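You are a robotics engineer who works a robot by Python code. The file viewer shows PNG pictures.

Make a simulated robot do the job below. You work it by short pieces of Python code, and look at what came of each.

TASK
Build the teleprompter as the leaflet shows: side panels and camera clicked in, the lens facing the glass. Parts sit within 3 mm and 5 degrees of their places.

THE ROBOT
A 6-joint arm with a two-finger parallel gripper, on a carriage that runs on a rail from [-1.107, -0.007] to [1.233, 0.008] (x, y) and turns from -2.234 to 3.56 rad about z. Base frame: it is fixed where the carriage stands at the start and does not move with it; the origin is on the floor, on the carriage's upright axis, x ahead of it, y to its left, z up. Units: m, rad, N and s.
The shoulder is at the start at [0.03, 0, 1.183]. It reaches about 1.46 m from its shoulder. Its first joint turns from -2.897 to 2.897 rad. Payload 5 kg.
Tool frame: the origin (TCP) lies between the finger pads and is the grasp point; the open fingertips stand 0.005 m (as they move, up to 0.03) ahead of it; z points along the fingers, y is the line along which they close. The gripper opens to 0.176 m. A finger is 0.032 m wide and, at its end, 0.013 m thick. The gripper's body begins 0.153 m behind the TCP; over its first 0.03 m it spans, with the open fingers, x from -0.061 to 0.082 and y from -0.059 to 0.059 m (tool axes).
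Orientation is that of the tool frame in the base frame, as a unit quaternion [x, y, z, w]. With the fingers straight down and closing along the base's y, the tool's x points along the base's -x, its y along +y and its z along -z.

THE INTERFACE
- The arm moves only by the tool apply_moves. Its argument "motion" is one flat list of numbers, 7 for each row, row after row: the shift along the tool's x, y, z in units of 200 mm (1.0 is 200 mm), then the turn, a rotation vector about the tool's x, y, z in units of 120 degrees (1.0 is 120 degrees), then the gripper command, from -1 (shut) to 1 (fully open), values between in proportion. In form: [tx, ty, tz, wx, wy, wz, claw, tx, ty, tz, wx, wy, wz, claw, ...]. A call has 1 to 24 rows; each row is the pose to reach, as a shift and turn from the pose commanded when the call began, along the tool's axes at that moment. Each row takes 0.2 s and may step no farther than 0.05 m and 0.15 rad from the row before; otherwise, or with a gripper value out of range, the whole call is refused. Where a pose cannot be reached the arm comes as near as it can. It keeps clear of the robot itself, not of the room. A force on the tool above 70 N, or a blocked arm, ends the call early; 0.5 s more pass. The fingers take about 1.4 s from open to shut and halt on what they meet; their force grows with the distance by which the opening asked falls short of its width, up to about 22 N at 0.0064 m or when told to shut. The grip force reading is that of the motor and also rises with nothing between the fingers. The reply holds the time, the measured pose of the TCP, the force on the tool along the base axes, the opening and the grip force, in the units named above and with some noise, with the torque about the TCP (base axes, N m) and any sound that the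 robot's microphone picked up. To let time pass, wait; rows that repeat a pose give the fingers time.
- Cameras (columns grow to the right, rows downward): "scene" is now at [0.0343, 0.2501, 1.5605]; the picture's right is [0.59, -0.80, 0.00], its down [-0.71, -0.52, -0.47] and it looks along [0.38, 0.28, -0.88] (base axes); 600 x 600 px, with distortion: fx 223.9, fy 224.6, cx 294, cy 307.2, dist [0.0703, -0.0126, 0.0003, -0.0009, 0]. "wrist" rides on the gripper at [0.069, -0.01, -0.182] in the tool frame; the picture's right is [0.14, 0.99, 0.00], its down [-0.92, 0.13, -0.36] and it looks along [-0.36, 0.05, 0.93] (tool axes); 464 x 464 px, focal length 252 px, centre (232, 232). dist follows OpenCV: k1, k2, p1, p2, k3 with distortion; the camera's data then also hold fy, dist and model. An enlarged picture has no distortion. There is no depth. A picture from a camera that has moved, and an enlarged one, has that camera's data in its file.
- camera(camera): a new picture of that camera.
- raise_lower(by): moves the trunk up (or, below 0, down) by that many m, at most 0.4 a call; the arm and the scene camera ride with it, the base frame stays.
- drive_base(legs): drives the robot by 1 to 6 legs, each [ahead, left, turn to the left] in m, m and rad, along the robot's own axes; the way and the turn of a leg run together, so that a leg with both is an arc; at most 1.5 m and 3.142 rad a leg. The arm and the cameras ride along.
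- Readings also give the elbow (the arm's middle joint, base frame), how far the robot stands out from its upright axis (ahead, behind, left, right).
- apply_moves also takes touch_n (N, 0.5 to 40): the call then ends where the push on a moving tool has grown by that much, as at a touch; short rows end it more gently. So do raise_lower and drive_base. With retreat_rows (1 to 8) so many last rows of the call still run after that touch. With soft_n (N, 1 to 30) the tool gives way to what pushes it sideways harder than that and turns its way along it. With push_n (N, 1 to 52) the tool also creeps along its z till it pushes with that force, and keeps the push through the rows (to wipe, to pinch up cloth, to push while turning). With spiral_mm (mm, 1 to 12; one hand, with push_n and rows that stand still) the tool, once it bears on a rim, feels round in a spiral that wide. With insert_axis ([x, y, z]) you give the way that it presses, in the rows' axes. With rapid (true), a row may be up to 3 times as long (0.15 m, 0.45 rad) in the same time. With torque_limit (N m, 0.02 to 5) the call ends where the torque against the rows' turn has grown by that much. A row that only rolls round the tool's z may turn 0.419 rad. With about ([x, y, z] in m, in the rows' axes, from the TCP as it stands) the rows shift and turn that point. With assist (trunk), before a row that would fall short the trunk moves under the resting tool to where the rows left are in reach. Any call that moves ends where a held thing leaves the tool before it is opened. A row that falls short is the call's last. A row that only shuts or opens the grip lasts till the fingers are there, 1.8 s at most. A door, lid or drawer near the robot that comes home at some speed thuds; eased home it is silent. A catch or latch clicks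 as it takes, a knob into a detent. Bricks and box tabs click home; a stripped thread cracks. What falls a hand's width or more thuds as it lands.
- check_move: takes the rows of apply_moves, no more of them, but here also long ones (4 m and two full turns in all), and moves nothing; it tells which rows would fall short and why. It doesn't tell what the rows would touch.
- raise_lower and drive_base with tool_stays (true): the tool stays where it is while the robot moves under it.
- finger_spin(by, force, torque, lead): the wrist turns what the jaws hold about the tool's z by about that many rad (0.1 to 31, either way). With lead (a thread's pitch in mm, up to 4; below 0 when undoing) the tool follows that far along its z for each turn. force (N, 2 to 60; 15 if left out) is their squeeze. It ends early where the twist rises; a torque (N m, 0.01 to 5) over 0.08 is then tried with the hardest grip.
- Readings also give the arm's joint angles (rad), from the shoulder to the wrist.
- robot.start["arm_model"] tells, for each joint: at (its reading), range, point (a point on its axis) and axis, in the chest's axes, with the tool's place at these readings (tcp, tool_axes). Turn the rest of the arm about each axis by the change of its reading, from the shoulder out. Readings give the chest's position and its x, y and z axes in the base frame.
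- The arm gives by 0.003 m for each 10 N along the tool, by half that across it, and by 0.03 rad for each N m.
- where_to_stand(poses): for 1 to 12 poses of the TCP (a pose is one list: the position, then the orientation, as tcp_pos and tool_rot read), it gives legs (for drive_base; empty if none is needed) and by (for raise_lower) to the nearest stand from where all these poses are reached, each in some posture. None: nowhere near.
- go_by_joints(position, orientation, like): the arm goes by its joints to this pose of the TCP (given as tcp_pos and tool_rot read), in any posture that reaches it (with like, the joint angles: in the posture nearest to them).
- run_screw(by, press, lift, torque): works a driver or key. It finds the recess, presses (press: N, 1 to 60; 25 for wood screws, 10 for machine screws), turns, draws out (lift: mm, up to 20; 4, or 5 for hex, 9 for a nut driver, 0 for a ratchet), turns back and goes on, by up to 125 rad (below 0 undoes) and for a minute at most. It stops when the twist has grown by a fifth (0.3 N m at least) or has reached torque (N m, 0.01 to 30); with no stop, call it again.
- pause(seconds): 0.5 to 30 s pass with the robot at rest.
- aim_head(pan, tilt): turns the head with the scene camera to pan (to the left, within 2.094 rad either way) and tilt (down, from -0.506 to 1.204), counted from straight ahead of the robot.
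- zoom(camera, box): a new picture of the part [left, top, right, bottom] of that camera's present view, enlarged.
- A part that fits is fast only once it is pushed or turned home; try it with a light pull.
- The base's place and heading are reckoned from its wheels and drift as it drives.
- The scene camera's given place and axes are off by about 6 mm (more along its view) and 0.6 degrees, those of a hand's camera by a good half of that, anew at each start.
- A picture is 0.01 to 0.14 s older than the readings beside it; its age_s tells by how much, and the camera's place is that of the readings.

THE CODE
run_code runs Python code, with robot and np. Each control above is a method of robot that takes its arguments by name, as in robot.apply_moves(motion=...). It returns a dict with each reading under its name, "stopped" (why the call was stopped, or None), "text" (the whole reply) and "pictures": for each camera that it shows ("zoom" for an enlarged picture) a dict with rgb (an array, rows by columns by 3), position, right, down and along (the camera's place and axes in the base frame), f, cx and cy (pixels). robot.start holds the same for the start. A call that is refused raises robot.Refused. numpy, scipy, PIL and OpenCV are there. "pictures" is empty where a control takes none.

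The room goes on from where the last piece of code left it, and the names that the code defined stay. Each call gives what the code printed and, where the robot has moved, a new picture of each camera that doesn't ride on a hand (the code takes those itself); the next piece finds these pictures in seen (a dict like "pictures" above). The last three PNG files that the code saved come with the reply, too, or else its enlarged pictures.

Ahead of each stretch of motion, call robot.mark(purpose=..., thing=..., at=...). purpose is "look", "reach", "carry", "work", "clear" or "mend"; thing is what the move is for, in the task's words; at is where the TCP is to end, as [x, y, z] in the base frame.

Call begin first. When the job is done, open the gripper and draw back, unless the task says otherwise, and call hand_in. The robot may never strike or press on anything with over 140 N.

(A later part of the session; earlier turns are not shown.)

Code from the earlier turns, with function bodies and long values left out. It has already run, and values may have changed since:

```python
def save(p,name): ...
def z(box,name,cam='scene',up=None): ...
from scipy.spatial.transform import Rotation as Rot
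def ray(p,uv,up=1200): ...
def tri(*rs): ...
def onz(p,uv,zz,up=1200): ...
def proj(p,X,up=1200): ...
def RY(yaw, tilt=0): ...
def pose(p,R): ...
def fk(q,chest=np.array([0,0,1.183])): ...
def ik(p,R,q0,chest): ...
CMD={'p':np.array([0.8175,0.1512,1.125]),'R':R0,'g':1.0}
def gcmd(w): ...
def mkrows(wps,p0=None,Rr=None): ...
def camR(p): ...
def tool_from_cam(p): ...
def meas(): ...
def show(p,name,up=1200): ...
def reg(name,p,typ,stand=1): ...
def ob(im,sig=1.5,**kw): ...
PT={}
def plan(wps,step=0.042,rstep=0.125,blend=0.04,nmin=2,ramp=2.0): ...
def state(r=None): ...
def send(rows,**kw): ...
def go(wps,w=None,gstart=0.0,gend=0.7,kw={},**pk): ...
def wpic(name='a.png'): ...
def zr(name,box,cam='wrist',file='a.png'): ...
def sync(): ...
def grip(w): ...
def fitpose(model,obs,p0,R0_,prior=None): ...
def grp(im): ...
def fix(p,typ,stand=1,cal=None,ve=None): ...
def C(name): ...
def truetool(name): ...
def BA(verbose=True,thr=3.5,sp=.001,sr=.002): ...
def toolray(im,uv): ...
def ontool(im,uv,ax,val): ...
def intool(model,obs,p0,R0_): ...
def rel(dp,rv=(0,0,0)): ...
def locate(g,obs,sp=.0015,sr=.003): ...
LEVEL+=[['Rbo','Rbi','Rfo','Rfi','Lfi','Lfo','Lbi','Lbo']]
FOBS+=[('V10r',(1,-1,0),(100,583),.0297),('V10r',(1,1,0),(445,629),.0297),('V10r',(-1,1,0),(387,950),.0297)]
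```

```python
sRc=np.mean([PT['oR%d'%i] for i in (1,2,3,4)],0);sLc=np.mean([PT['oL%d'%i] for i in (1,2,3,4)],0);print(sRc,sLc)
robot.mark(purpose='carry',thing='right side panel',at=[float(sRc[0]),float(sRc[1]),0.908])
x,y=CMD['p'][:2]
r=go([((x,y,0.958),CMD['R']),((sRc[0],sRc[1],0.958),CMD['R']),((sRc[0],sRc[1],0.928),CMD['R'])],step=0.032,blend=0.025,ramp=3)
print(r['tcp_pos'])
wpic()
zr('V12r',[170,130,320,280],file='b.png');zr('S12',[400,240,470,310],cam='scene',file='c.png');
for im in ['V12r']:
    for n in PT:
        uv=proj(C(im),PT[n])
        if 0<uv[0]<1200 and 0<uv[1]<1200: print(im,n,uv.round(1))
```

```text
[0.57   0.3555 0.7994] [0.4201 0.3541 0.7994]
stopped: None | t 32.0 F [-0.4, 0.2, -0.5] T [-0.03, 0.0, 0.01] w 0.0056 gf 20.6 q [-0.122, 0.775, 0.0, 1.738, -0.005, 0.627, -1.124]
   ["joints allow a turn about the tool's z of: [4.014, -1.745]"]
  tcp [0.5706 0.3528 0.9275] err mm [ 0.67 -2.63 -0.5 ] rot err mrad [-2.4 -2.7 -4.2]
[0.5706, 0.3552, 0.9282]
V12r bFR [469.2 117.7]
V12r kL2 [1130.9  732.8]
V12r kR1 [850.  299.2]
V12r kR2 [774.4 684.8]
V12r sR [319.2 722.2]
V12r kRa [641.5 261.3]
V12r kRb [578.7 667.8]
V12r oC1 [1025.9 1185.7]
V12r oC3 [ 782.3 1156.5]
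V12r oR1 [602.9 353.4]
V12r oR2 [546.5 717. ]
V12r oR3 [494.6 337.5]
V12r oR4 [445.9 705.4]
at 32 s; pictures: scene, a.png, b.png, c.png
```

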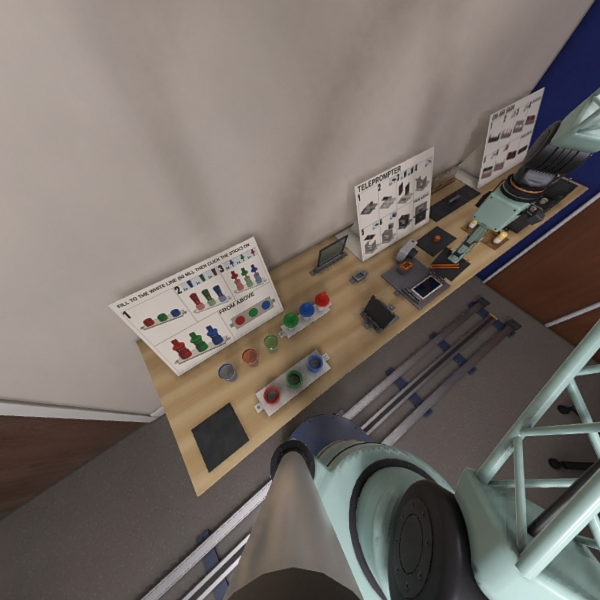

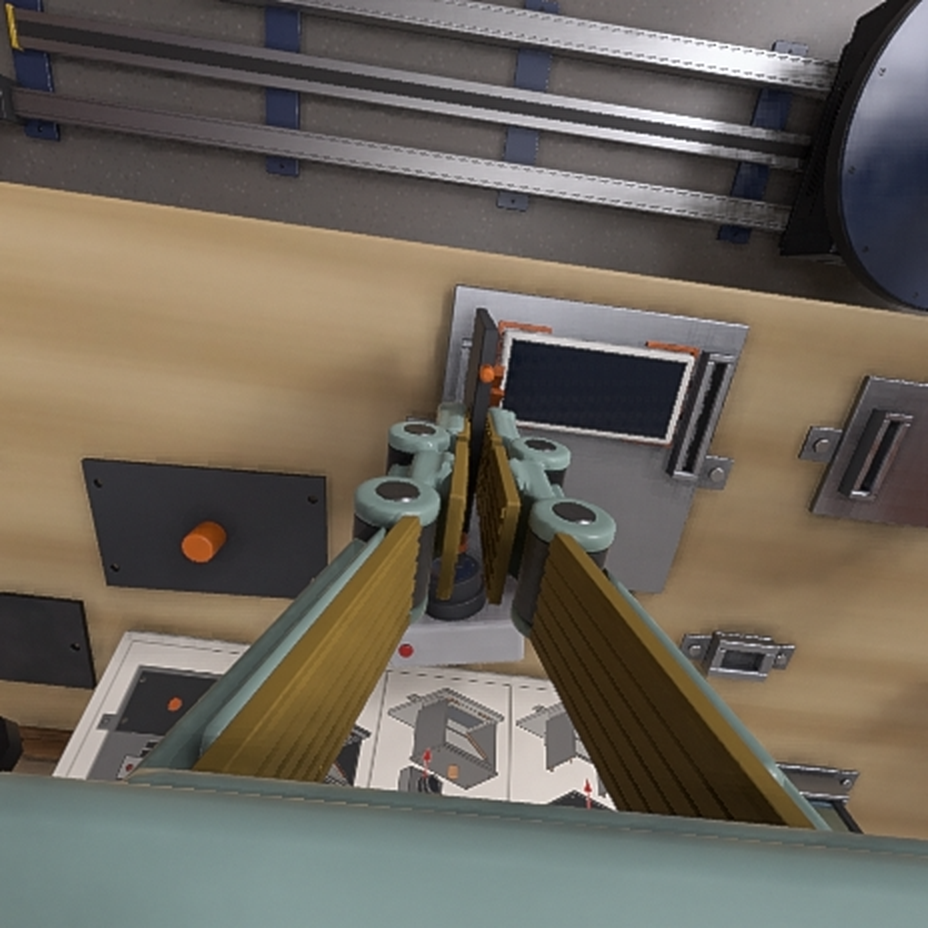

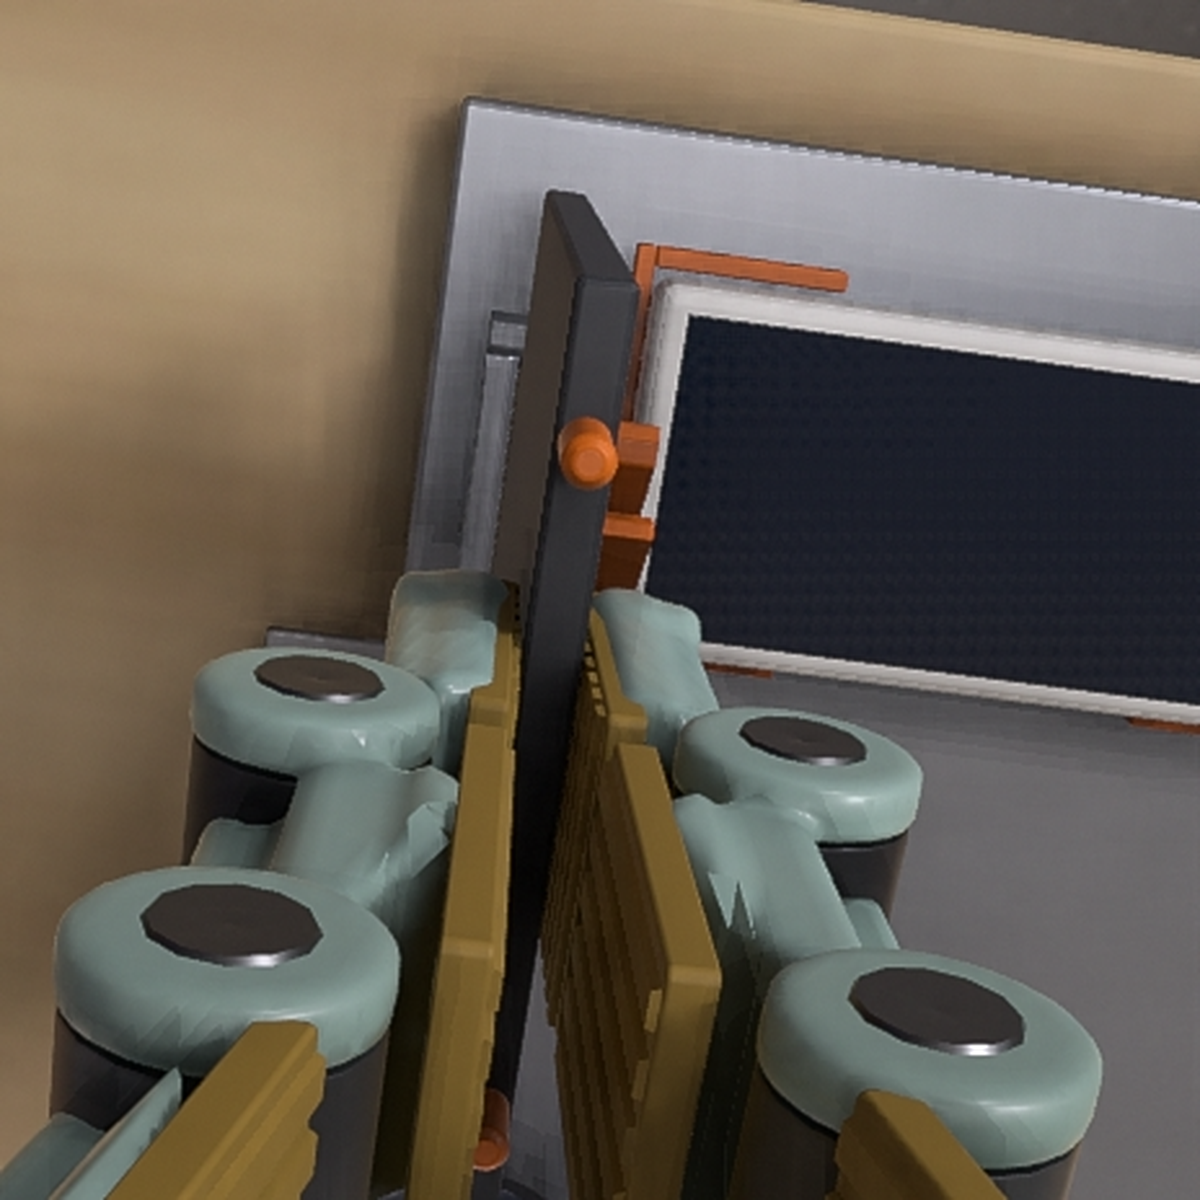

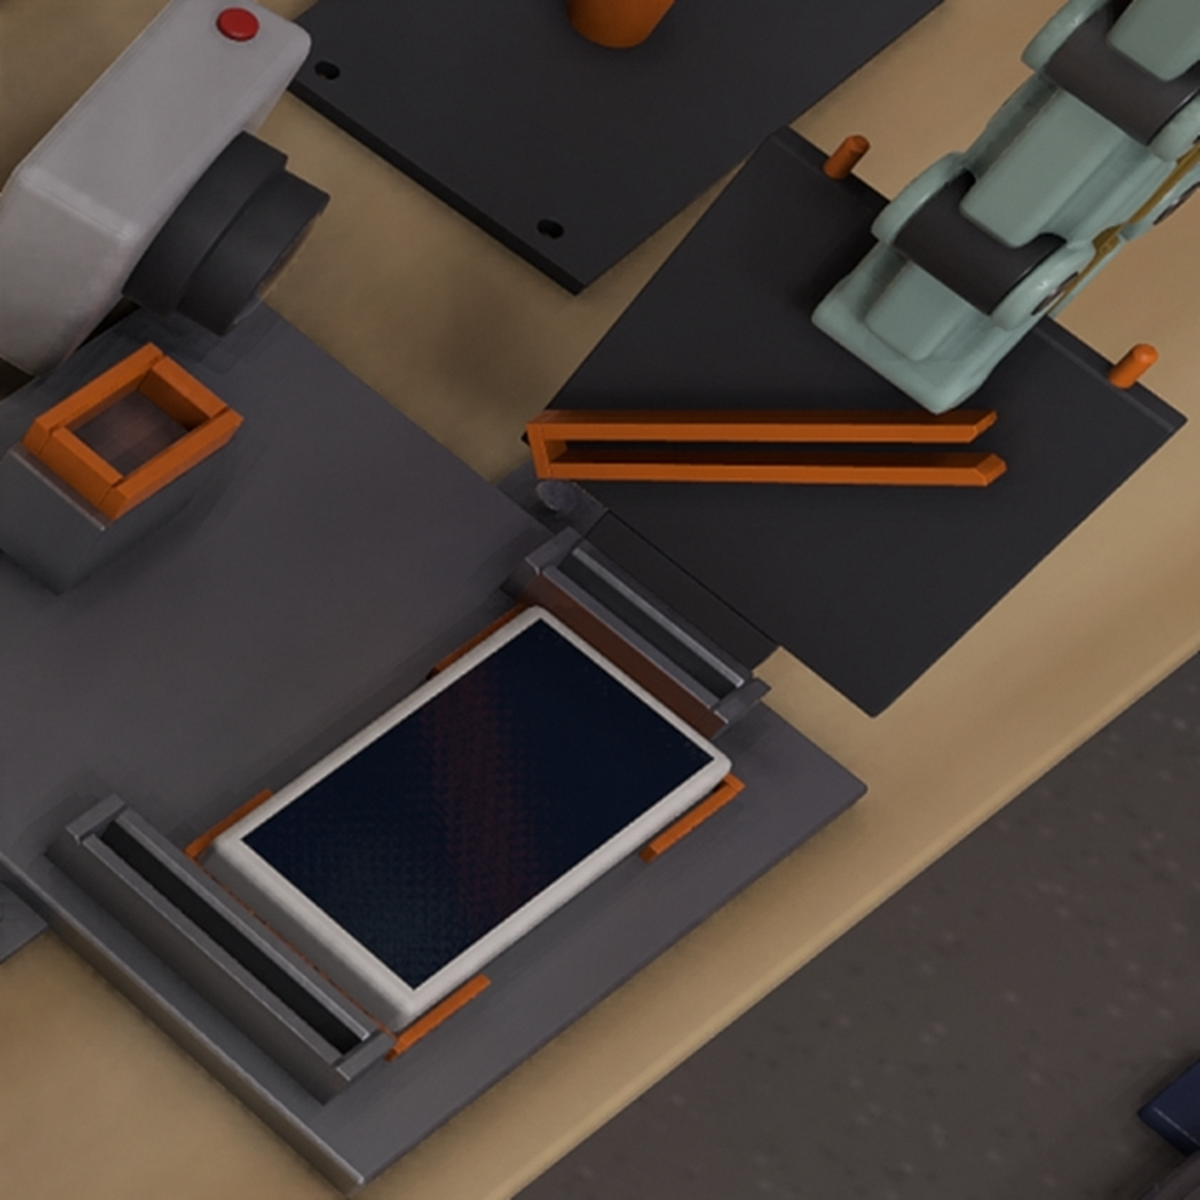

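```python
zr('V12a',[225,135,464,374],file='a.png');zr('V12b',[30,190,230,390],file='b.png');zr('S12z',[422,262,452,292],cam='scene',file='c.png')
locate('V12',[('V12r',n,uv) for n,uv in dict(bFR=(466,98),kRa=(638,243),kR1=(848,282),oR3=(492,321)).items()])
def pred(*ims):
    for im in ims:
        s=''
        for n in PT:
            uv=proj(C(im),PT[n])
            if 0<uv[0]<1200 and 0<uv[1]<1200: s+=' %s=(%.0f,%.0f)'%(n,*uv)
        print(im,s)
pred('V12a','V12b','S12z')
```

```text
view V12 [-0.8  2.4 -0.2  1.3  0.6  0.2] res [-0.2  1.2  0.8  0.5  0.1 -0.3 -0.6 -1.1]
V12a  bBL=(531,812) bFL=(751,142) bFR=(16,37) cs1=(831,980) cs2=(614,957) kL1=(496,186) kL2=(433,425) kR1=(256,152) kR2=(208,395) rsR=(936,442) sL=(672,515) kLa=(625,199) kLb=(551,445) kRa=(125,128) kRb=(85,384) oC1=(367,710) oC2=(342,804) oC3=(213,692) oC4=(192,787) oL1=(721,220) oL2=(619,530) oL3=(655,210) oL4=(558,523) oR1=(100,186) oR2=(65,415) oR3=(32,176) oR4=(2,408) Rbot=(1179,290)
V12b  btn=(1035,816) knob=(409,506) lc1=(791,296) lc2=(798,665) lc3=(58,238) lc4=(136,618) lh1=(755,358) lh2=(762,608) lh3=(109,308) lh4=(160,564) ph2=(433,69) sR=(1077,171) oR4=(1172,157)
S12z  bFR=(1029,888) kR1=(615,1009) kR2=(205,667) sR=(431,329) kRa=(793,886) kRb=(363,537) oR1=(759,762) oR2=(373,450) oR3=(844,698) oR4=(456,388)
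at 32 s; pictures: a.png, b.png, c.png
```

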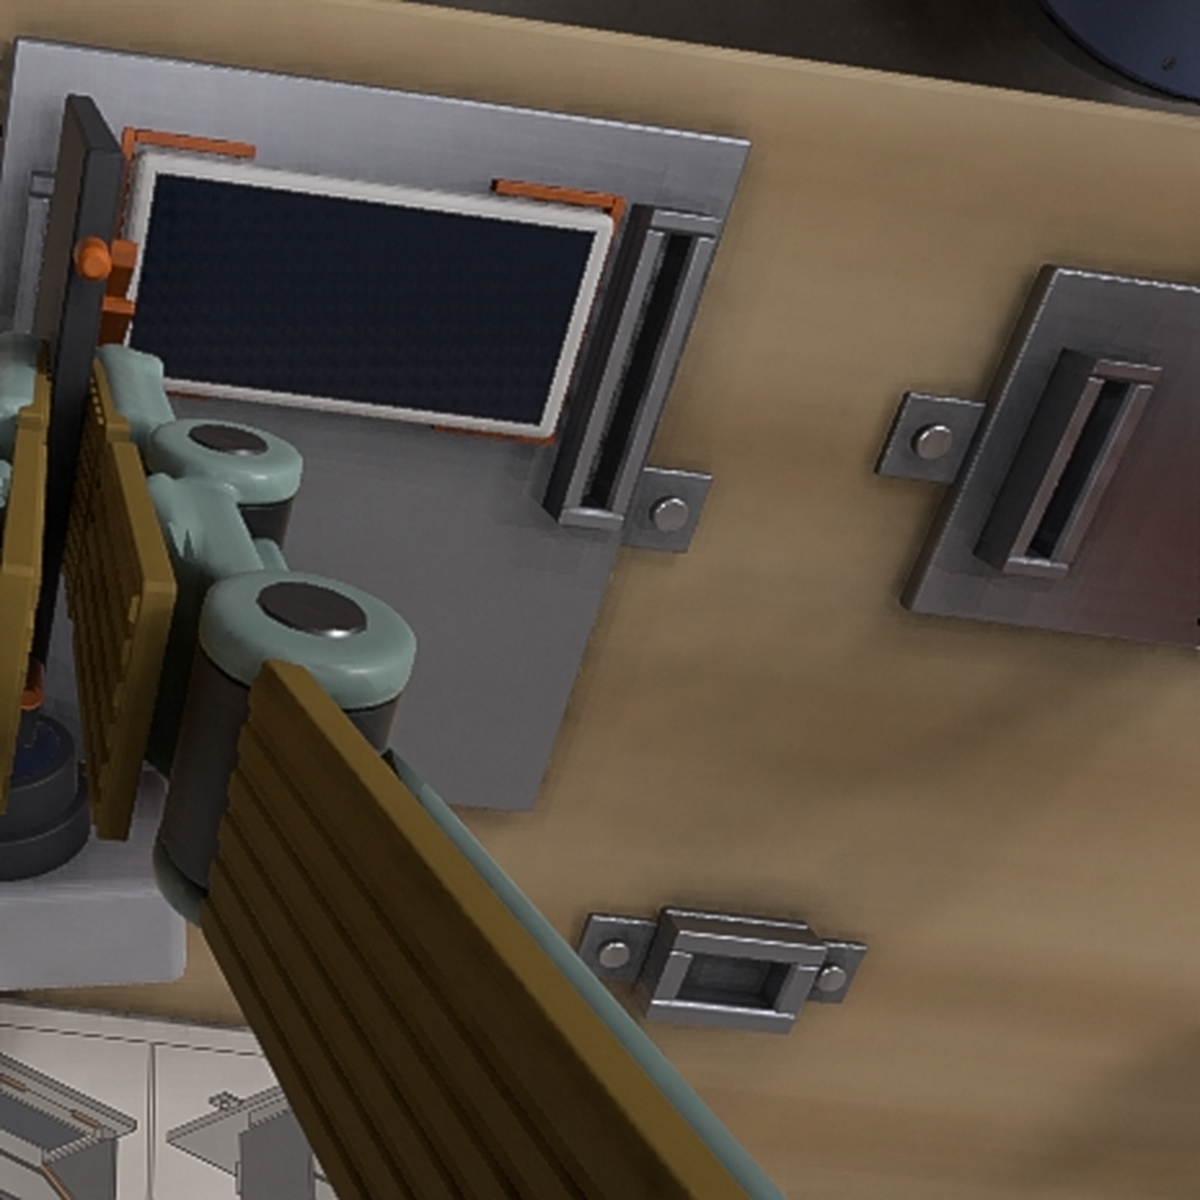

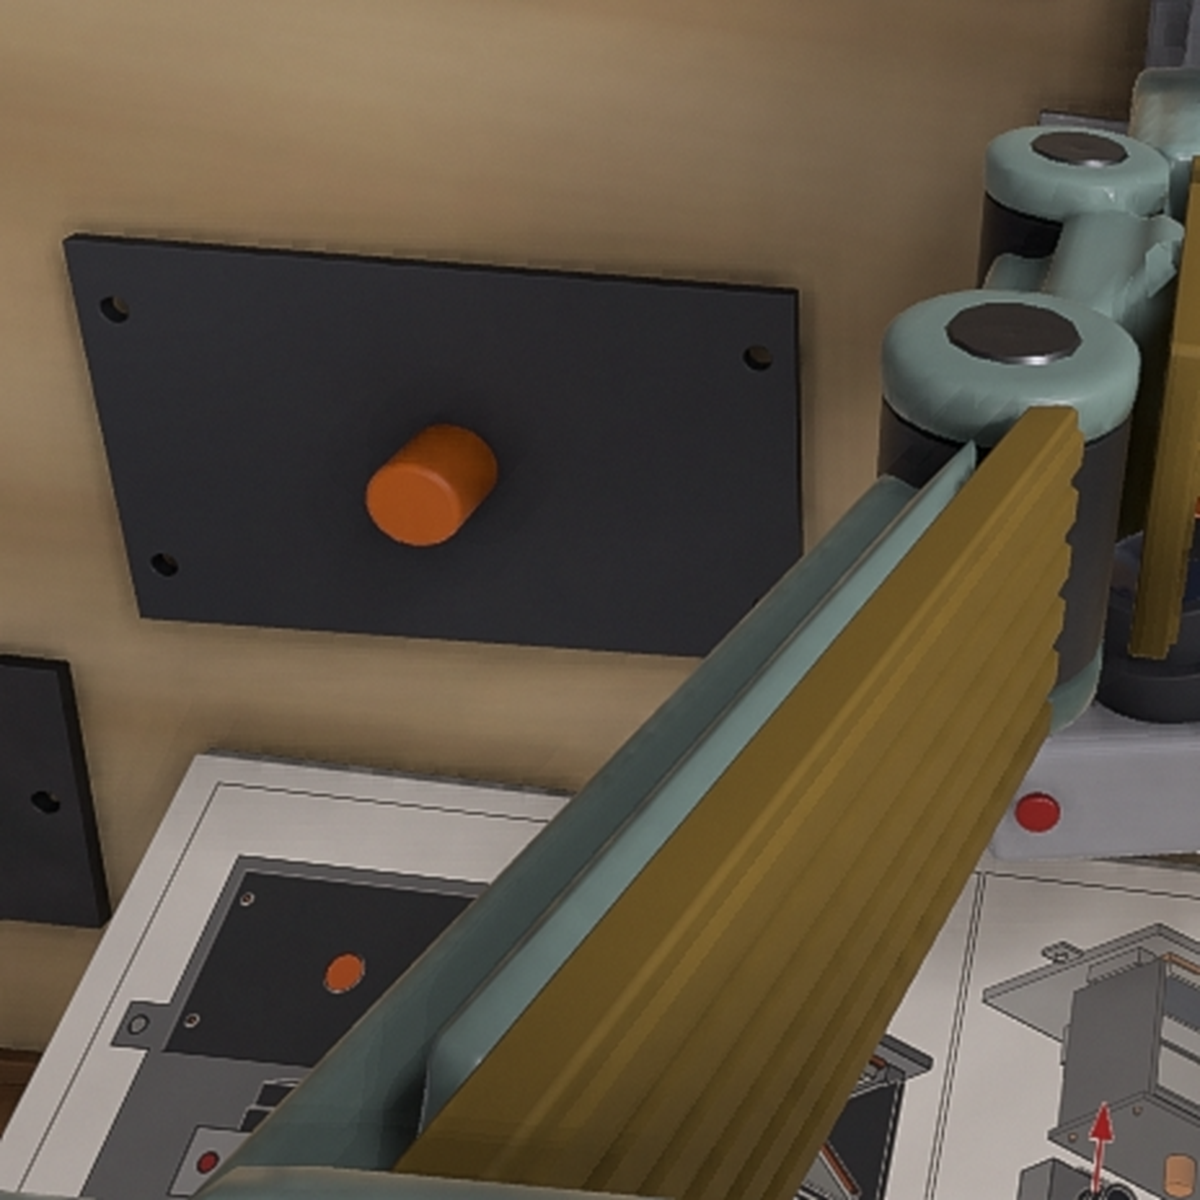

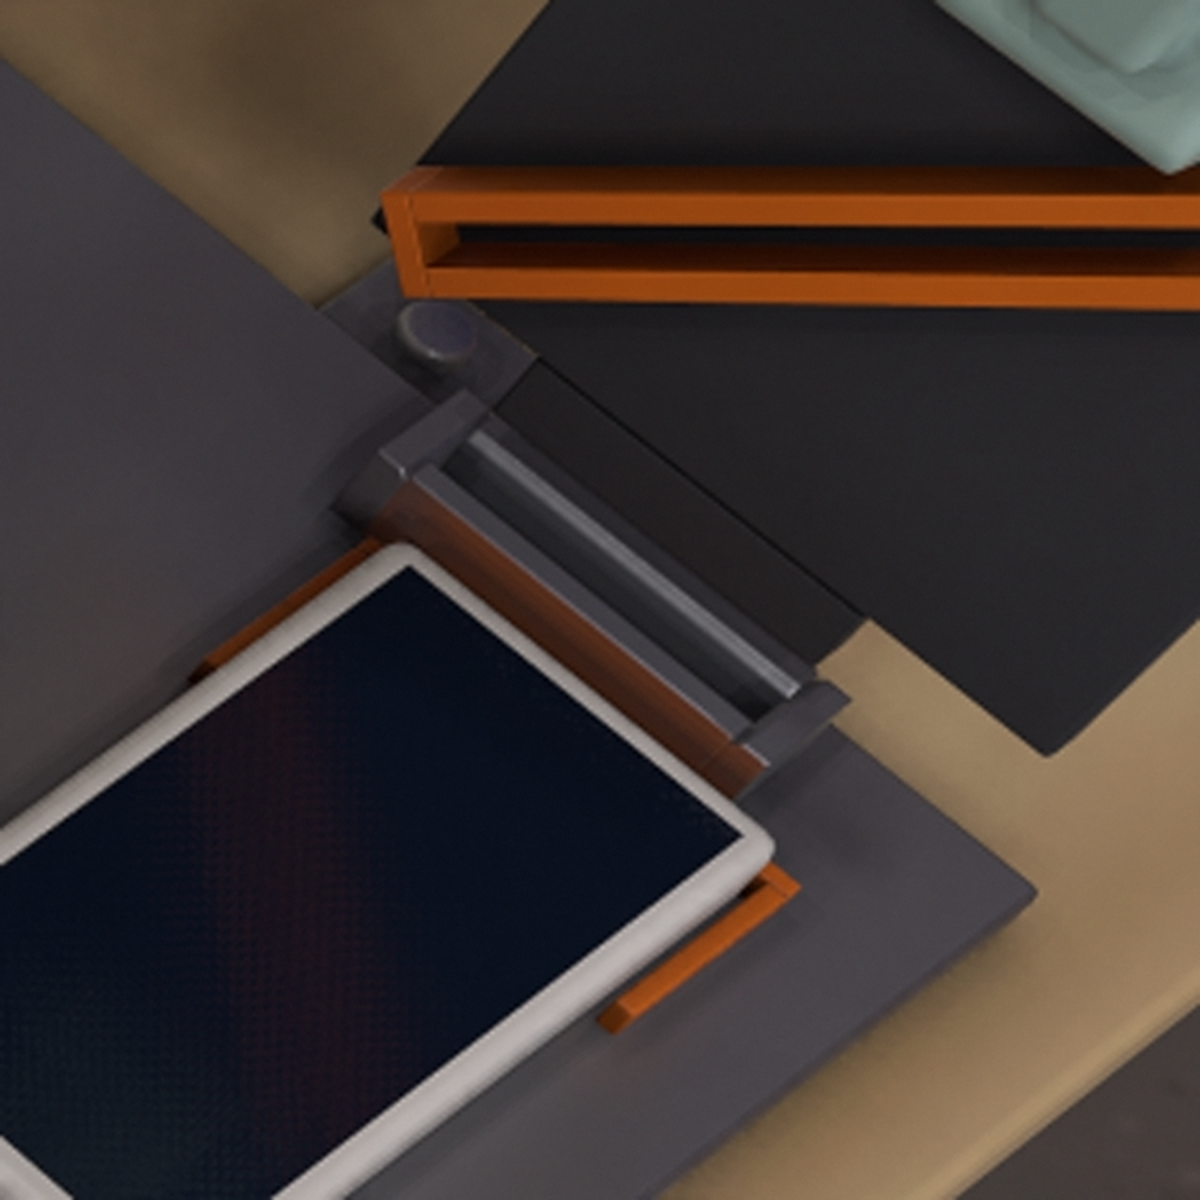

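```python
ob('V12a',bBL=(531,811),bFL=(750,141),bFR=(16,37),cs1=(833,980),cs2=(614,955),rsR=(934,441),sL=(670,514),kLa=(625,199),kRa=(125,128),kR1=(255,152))
ob('V12b',btn=(1038,813),knob=(412,506),lc3=(64,240),lc4=(140,617),lh1=(758,358),lh3=(115,308),lh4=(164,564))
ob('V12r',bFR=(466,98),kRa=(638,243),kR1=(848,282),oR3=(492,321))
ob('S12',lh1=(551,228),lh2=(327,70),btn=(237,22),bFR=(867,789),kRa=(745,784),oR3=(771,689),oR4=(571,527),oC3=(243,420),oC4=(150,343),oL3=(396,1040),oL4=(113,795),oL1=(346,1075),oL2=(65,829),kL1=(486,980))
BA('oR|oL|s|lh|knob',thr=6)
# panel model: origin top-centre; x thickness, y length
PM={'pf':(0,-.035,.0088),'pb':(0,.035,.0088),'tf+':(.0028,-.0498,0),'tf-':(-.0028,-.0498,0),'tb+':(.0028,.0498,0),'tb-':(-.0028,.0498,0),'bf+':(.0028,-.0498,-.1),'bf-':(-.0028,-.0498,-.1),'bb-':(-.0028,.0498,-.1)}
obs=[('V12r','pf',(588,462)),('V12r','pb',(488,1157)),('V12r','tf+',(580,277)),('V12r','tf-',(639,286)),('V12r','bf+',(547,191)),('V12r','bf-',(584,195)),
('S12','tf+',(1188,418)),('S12','bf-',(873,716)),('S12','bb-',(521,438)),('S12','pf',(1147,354)),('S12','pb',(859,145)),('S12','tb+',(783,126))]
a,b,pp,pR=intool(PM,obs,(0.57,0.3555,0.923),Rot.from_euler('z',0.5,degrees=True))
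print('panel top',pp,pR.as_euler('xyz',degrees=True),'tab bottom',pp+pR.apply([0,0,-.112]),'in tool',a)
sRc=np.mean([PT['oR%d'%i] for i in (1,2,3,4)],0);print('socket',sRc,truetool('V12r')[0])
def onplane(im,uv,p0,n):
    o,d=ray(C(im),uv);return o+d*((p0-o)@n)/(d@n)
nx=pR.apply([1,0,0])
for n,uv,dx in [('tab f top',(779,645),-.003),('tab f bot',(752,672),-.003),('tab b top',(609,510),-.003),('tab b bot',(586,538),-.003),('rail up wall f',(994,411),-.003),('rail up wall b',(545,410),-.003),
 ('up tip outer f',(974,424),-.009),('up tip inner f',(969,442),-.009),('low tip inner f',(975,467),-.009),('low tip outer f',(987,486),-.009),('up tip inner b',(546,440),-.009),('low tip inner b',(551,462),-.009),('end outer up',(527,423),-.009),('end outer low',(538,478),-.009)]:
    print(n,pR.inv().apply(onplane('S12',uv,pp+nx*dx,nx)-pp))
```

```text
rms 0.6663208571825282 {'w': array([-2.39, -1.46,  1.75, -0.84, -0.9 ,  2.96]), 's': array([-0.17,  9.88, -3.63,  4.02,  7.72,  3.56]), 'odo': array([ 0.1 ,  0.69, -0.39]), 'f': array([ 15.64,   0.64,   4.05, -38.06])} {0.0801: np.float64(0.023395485641222374), 0.0297: np.float64(0.023493201544473503)}
sd [0.28 0.44 1.13 1.16 1.19 1.14 1.65 1.51 2.04 1.58 1.62 1.73 1.09 1.09 1.34 0.13 0.29 0.98 1.05 1.16 0.73]
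S0 [-0.1 -0.   0.2 -1.4 -0.1 -0.3]
S1 [-0.3  0.1 -0.4  0.7 -0.1 -0.2]
S12 [ 0.2 -0.3  0.   0.6  0.3  0.1]
V1 [ 1.5  0.   0.7 -1.  -0.8  0.7]
V10 [ 0.2 -0.   0.2  0.6  1.2  1. ]
V12 [-0.5  1.9  0.6  0.1 -0.3 -1.1]
V2 [ 0.6  0.8 -0.2  1.  -0.5 -1.1]
V3 [-0.5 -0.6 -0.1 -0.   0.2  0.1]
V4 [-0.9 -0.8 -0.5  0.3  0.3 -0.1]
V7 [-0.1 -0.8 -0.   0.2 -1.6  0.4]
W [ 0.1  0.2 -0.5 -0.4 -0.4 -0.5]
  res ('S0base', 'oL1', array([6.0193, 1.2163]))
  res ('S0base', 'oC1', array([3.811 , 5.5098]))
  res ('S1base', 'oR2', array([ 0.8436, -7.124 ]))
  res ('S1base', 'oC1', array([ 8.0346, -0.2713]))
knob [0.7416 0.492  0.8034] [0.7 0.6 1.4]
lh1 [0.669  0.4527 0.7839] [0.6 0.5 1.4]
lh2 [0.6649 0.5226 0.7838] [0.6 0.6 1.4]
lh3 [0.8186 0.4613 0.7838] [0.8 0.6 1.5]
lh4 [0.8145 0.5312 0.7838] [0.8 0.7 1.5]
oL1 [0.4124 0.3128 0.799 ] [0.5 0.5 1.4]
oL2 [0.4115 0.395  0.7989] [0.5 0.5 1.4]
oL3 [0.4288 0.3128 0.799 ] [0.5 0.5 1.4]
oL4 [0.4282 0.3951 0.7989] [0.5 0.5 1.4]
oR1 [0.5622 0.326  0.7989] [0.5 0.5 1.4]
oR2 [0.5619 0.3843 0.7988] [0.5 0.5 1.4]
oR3 [0.5787 0.326  0.7989] [0.5 0.5 1.4]
oR4 [0.5782 0.3846 0.799 ] [0.5 0.5 1.4]
sL [0.3907 0.3936 0.7844] [0.5 0.6 1.5]
sR [0.5988 0.3954 0.7843] [0.5 0.5 1.4]
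  fit res [ 0.8  1.2  1.1 -7.  -2.9 -0.8  0.  -1.7  1.1  0.9  4.9  2.3 -1.   0.7  6.5 -5.1  2.2 -6.  -3.  -2.3 -4.1 -1.3 -2.5 -1.3]
panel top [0.5699 0.3548 0.9228] [-0.1149 -0.2693  0.8076] tab bottom [0.5704 0.3546 0.8108] in tool [-0.0001  0.0003  0.0053]
socket [0.5702 0.3552 0.7989] [0.5701 0.3548 0.9281]
tab f top [-0.003  -0.0245 -0.1026]
tab f bot [-0.003  -0.0244 -0.1134]
tab b top [-0.003   0.0234 -0.1023]
tab b bot [-0.003   0.0232 -0.1128]
rail up wall f [-0.003  -0.0225 -0.0204]
rail up wall b [-0.003   0.0491 -0.091 ]
up tip outer f [-0.009  -0.0221 -0.0208]
up tip inner f [-0.009  -0.0239 -0.025 ]
low tip inner f [-0.009  -0.0283 -0.029 ]
low tip outer f [-0.009  -0.0327 -0.031 ]
up tip inner b [-0.009   0.0434 -0.092 ]
low tip inner b [-0.009   0.0394 -0.0961]
end outer up [-0.009   0.0492 -0.0916]
end outer low [-0.009   0.0393 -0.1021]
at 32 s; pictures: none, as the robot has not moved
```

```python
dr=np.radians([0.1,0.2,-0.25])
# turning about the TCP moves the tab; take that out
tabv=np.array([0,0,-0.118]);dp=np.array([-0.0001,0.0008,0])-np.cross(dr,tabv);print(dp)
robot.mark(purpose='work',thing='right side panel',at=[0.5702,0.3555,0.906])
rows=[(*rel(dp*min(1,k/2)+[0,0,-zz],dr*min(1,k/2)),-1.0) for k,zz in enumerate([0.003,0.006,0.009,0.0115,0.014,0.0165,0.019,0.021,0.023,0.025,0.027],1)]
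KEEP=rows[-1]
r=send(rows,touch_n=6);print(r['tcp_pos'])
zr('V13r',[170,130,320,280],file='b.png');zr('S13',[415,250,465,300],cam='scene',file='c.png');
```

```text
[0.0003 0.0006 0.    ]
stopped: stopped in row 10: the force on the tool changed by as much as was asked; the commanded pose now lies on the row's line, as far along as the tool got | t 34.4 F [0.3, 1.2, -2.4] T [-0.01, -0.03, -0.04] w 0.0056 gf 20.7 q [-0.122, 0.799, 0.0, 1.74, -0.003, 0.6, -1.124]
   ["joints allow a turn about the tool's z of: [4.014, -1.745]", 'heard: snap', "stopped in row 10: the force on the tool changed by as much as was asked; the commanded pose now lies on the row's line, as far along as the tool got"]
  tcp [0.5703 0.3557 0.9079] err mm [0. 0. 0.] rot err mrad [0. 0. 0.]
[0.5707, 0.354, 0.9082]
at 34 s; pictures: scene, b.png, c.png
```

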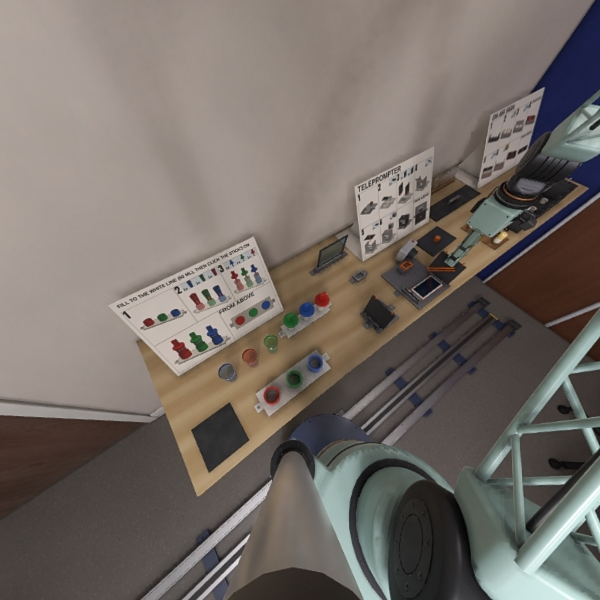

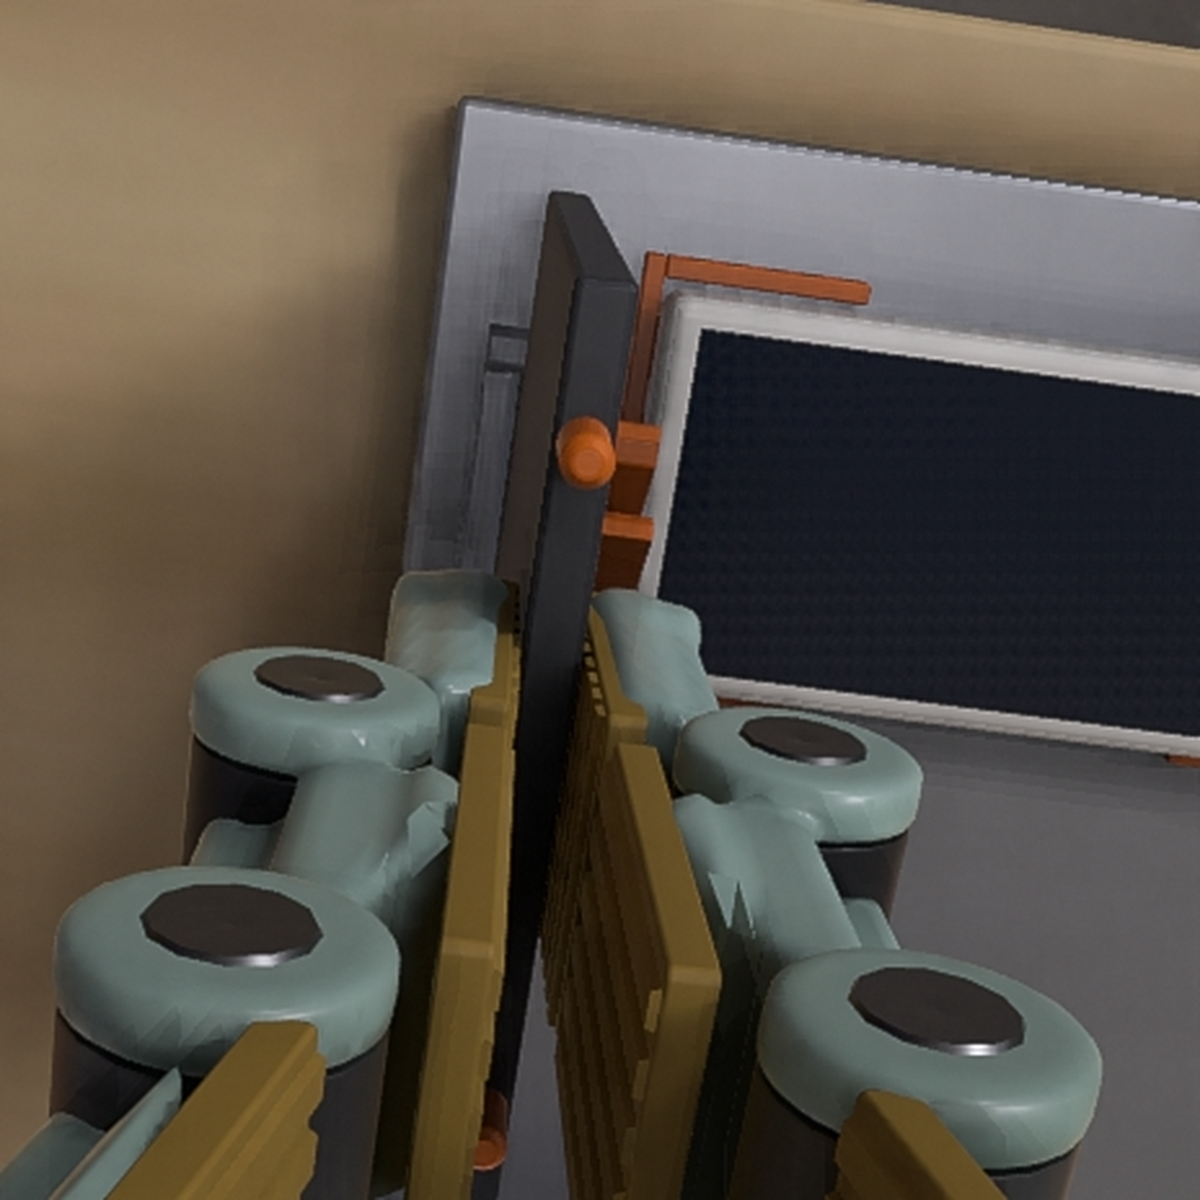

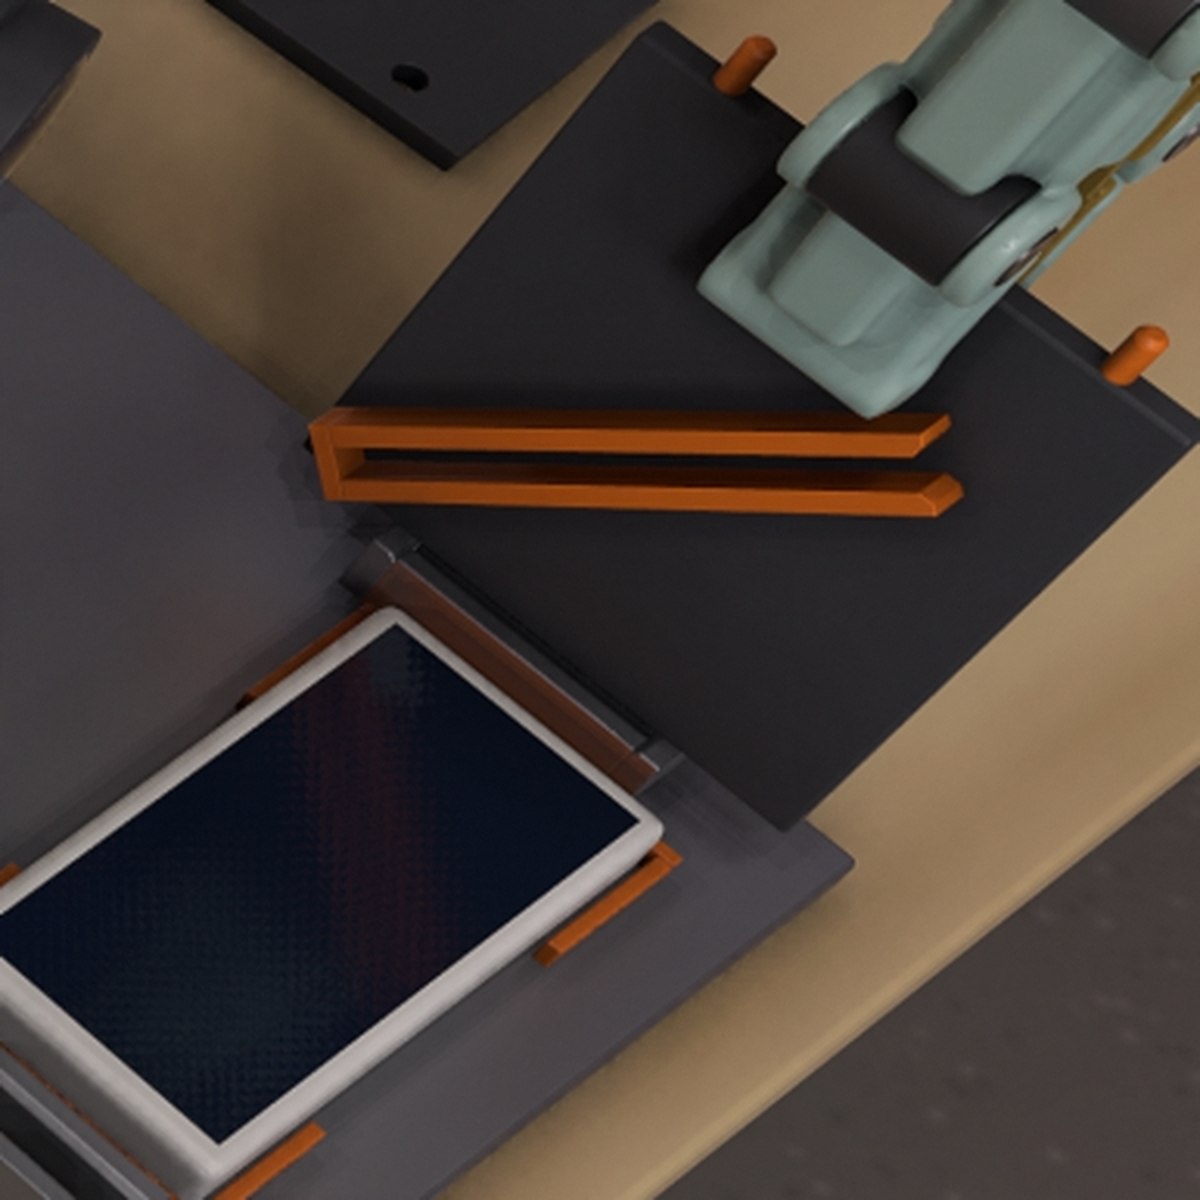

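```python
CMD['p']=np.array([0.5703,0.3555,0.908]);CMD['R']=KEEP[1]
r=send([(*rel((0,0,-0.002)),-1.0),(*rel((0,0,-0.004)),-1.0),(*rel((0,0,-0.004)),-1.0),(*rel((0,0,-0.004)),-1.0)]);print(r['tcp_pos'])
zr('S14',[415,250,465,300],cam='scene',file='b.png');
r=send([(*rel((0,0,0.0025)),-1.0),(*rel((0,0,0.0045)),-1.0),(*rel((0,0,0.0045)),-1.0),(*rel((0,0,0.0045)),-1.0)]);print(r['tcp_pos'])
zr('S15',[415,250,465,300],cam='scene',file='c.png');
```

```text
stopped: None | t 35.3 F [-1.4, -0.9, 9.1] T [0.02, 0.03, 0.0] w 0.0056 gf 20.6 q [-0.122, 0.801, 0.0, 1.74, -0.003, 0.602, -1.124]
   ['mean force: [-1.6, -0.9, 9.08]', "joints allow a turn about the tool's z of: [4.014, -1.745]"]
  tcp [0.5703 0.3557 0.9079] err mm [0.02 0.2  3.93] rot err mrad [-3.8 -5.5  0.2]
[0.5708, 0.3541, 0.9082]
stopped: None | t 36.2 F [-0.4, 0.5, -2.0] T [-0.02, -0.03, -0.03] w 0.0056 gf 20.8 q [-0.122, 0.799, 0.0, 1.742, -0.003, 0.6, -1.124]
   ['mean force: [0.36, 0.08, -2.15]', "joints allow a turn about the tool's z of: [4.014, -1.745]"]
  tcp [0.5703 0.3557 0.9079] err mm [-0.04  0.2  -0.57] rot err mrad [-3.8 -5.7  0.2]
[0.5707, 0.3541, 0.9082]
at 36 s; pictures: scene, b.png, c.png
```

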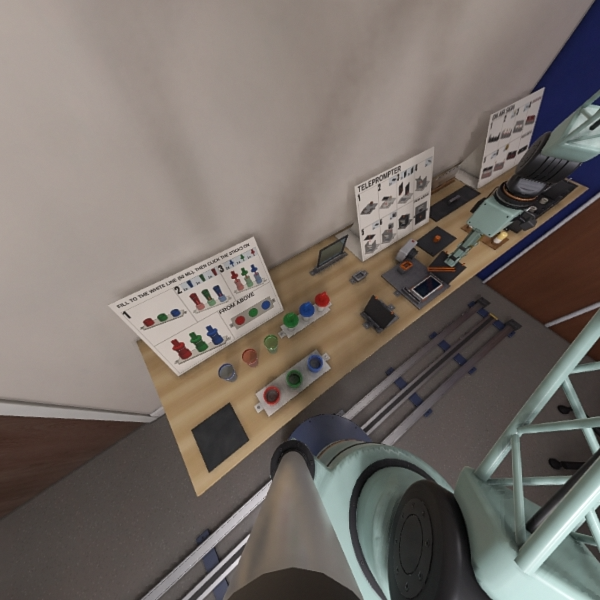

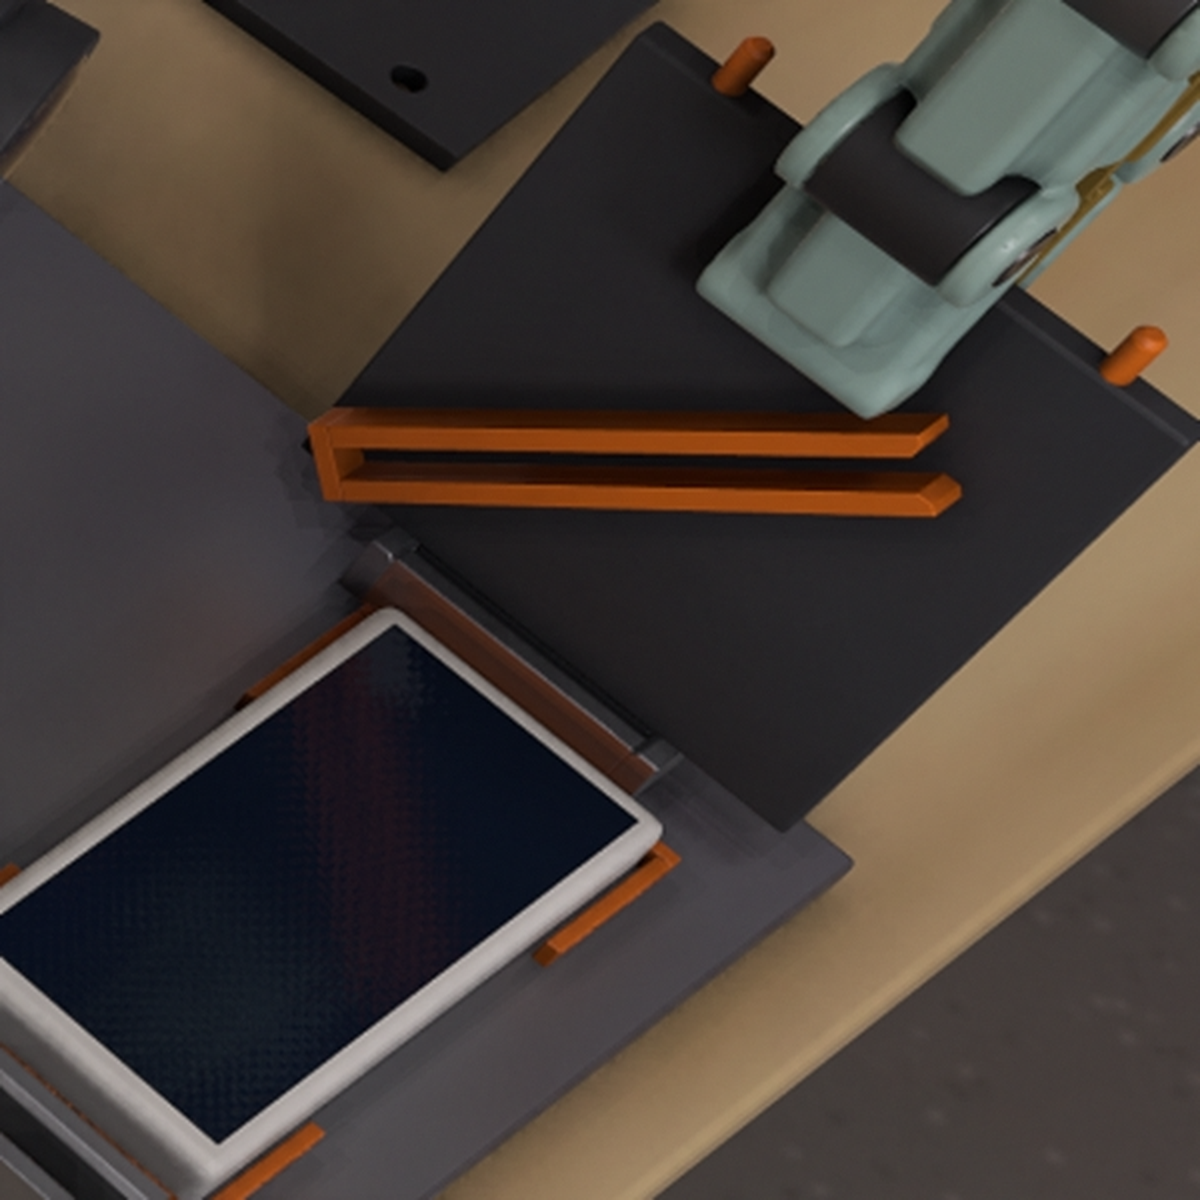

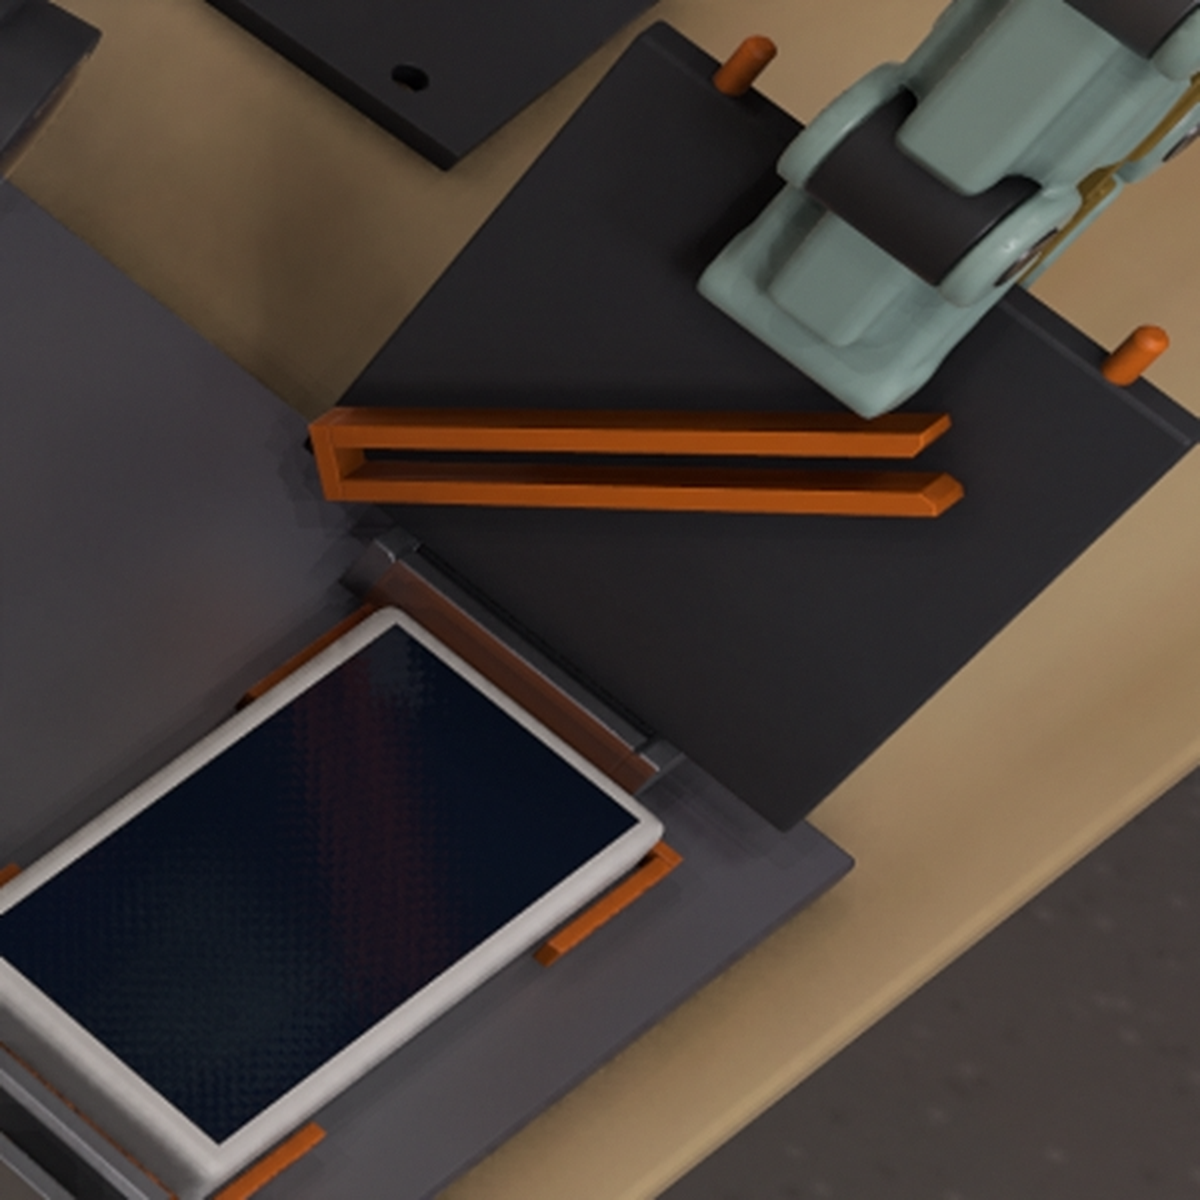

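```python
r=send([(*rel((0,0,0.0012)),-1.0)]*3);print(r['tcp_pos'])
```

```text
stopped: None | t 36.9 F [0.0, 0.6, -5.4] T [-0.01, -0.03, 0.0] w 0.0056 gf 20.8 q [-0.122, 0.799, 0.0, 1.742, -0.003, 0.6, -1.124]
   ['mean force: [-0.27, 0.41, -5.74]', "joints allow a turn about the tool's z of: [4.014, -1.745]"]
  tcp [0.5703 0.3557 0.9079] err mm [ 0.01  0.22 -1.76] rot err mrad [-3.7 -5.4  0.2]
[0.5707, 0.3541, 0.9082]
at 37 s; pictures: scene
```

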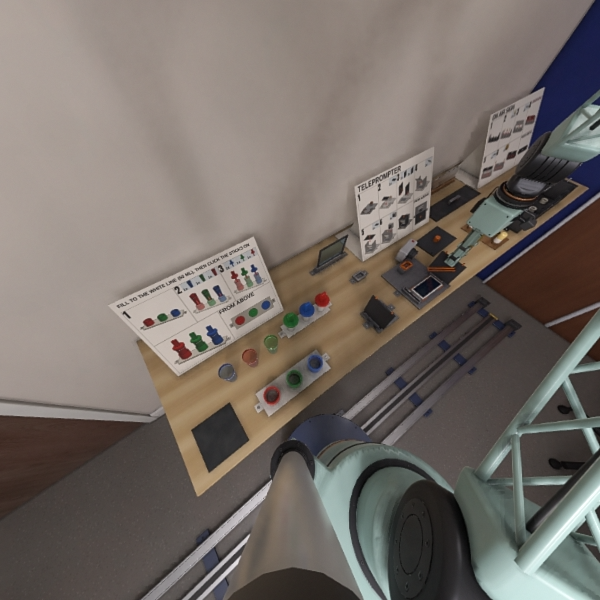

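```python
CMD['R']=Rot.from_rotvec([-.003,-.004,-.001])*CMD['R']
robot.mark(purpose='clear',thing='right side panel',at=[0.5703,0.3555,0.95])
r=send([(*rel((0,0,-0.0015)),gcmd(0.012)),(*rel((0,0,-0.0015)),gcmd(0.024))])
Lc=np.mean([PT[n] for n in('Lbi','Lbo','Lfi','Lfo')],0);print(Lc,(PT['pLb']+PT['pLf'])/2)
robot.mark(purpose='reach',thing='left side panel',at=[float(Lc[0]),float(Lc[1]),0.9058])
x,y=CMD['p'][:2]
r=go([((x,y,0.972),RY(90.4)),((Lc[0],Lc[1],0.972),RY(90.45)),((Lc[0],Lc[1],0.9058),RY(90.45))],blend=0.03,ramp=2.5)
print(r['tcp_pos'])
zr('V16r',[170,130,320,280],file='b.png');zr('S16',[350,270,420,340],cam='scene',file='c.png');
```

```text
stopped: None | t 37.6 F [1.2, 0.6, -0.2] T [-0.01, 0.0, -0.01] w 0.024 gf 0.0 q [-0.122, 0.798, 0.0, 1.74, -0.003, 0.602, -1.124]
   ["joints allow a turn about the tool's z of: [4.014, -1.745]"]
  tcp [0.5703 0.354  0.909 ] err mm [ 0.01 -1.51  0.79] rot err mrad [-2.6 -3.2  0.1]
[0.224  0.3626 0.9001] [0.2239 0.3627 0.909 ]
stopped: None | t 40.7 F [-0.2, 0.3, -0.2] T [-0.01, 0.01, -0.01] w 0.024 gf 0.0 q [-0.428, 0.59, 0.0, 2.393, 0.012, 0.164, -0.834]
   ["joints allow a turn about the tool's z of: [3.84, -2.094]"]
  tcp [0.223  0.3613 0.908 ] err mm [-0.92 -1.36  2.16] rot err mrad [-2.7  5.7 -2.2]
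[0.2238, 0.3626, 0.9072]
at 41 s; pictures: scene, b.png, c.png
```

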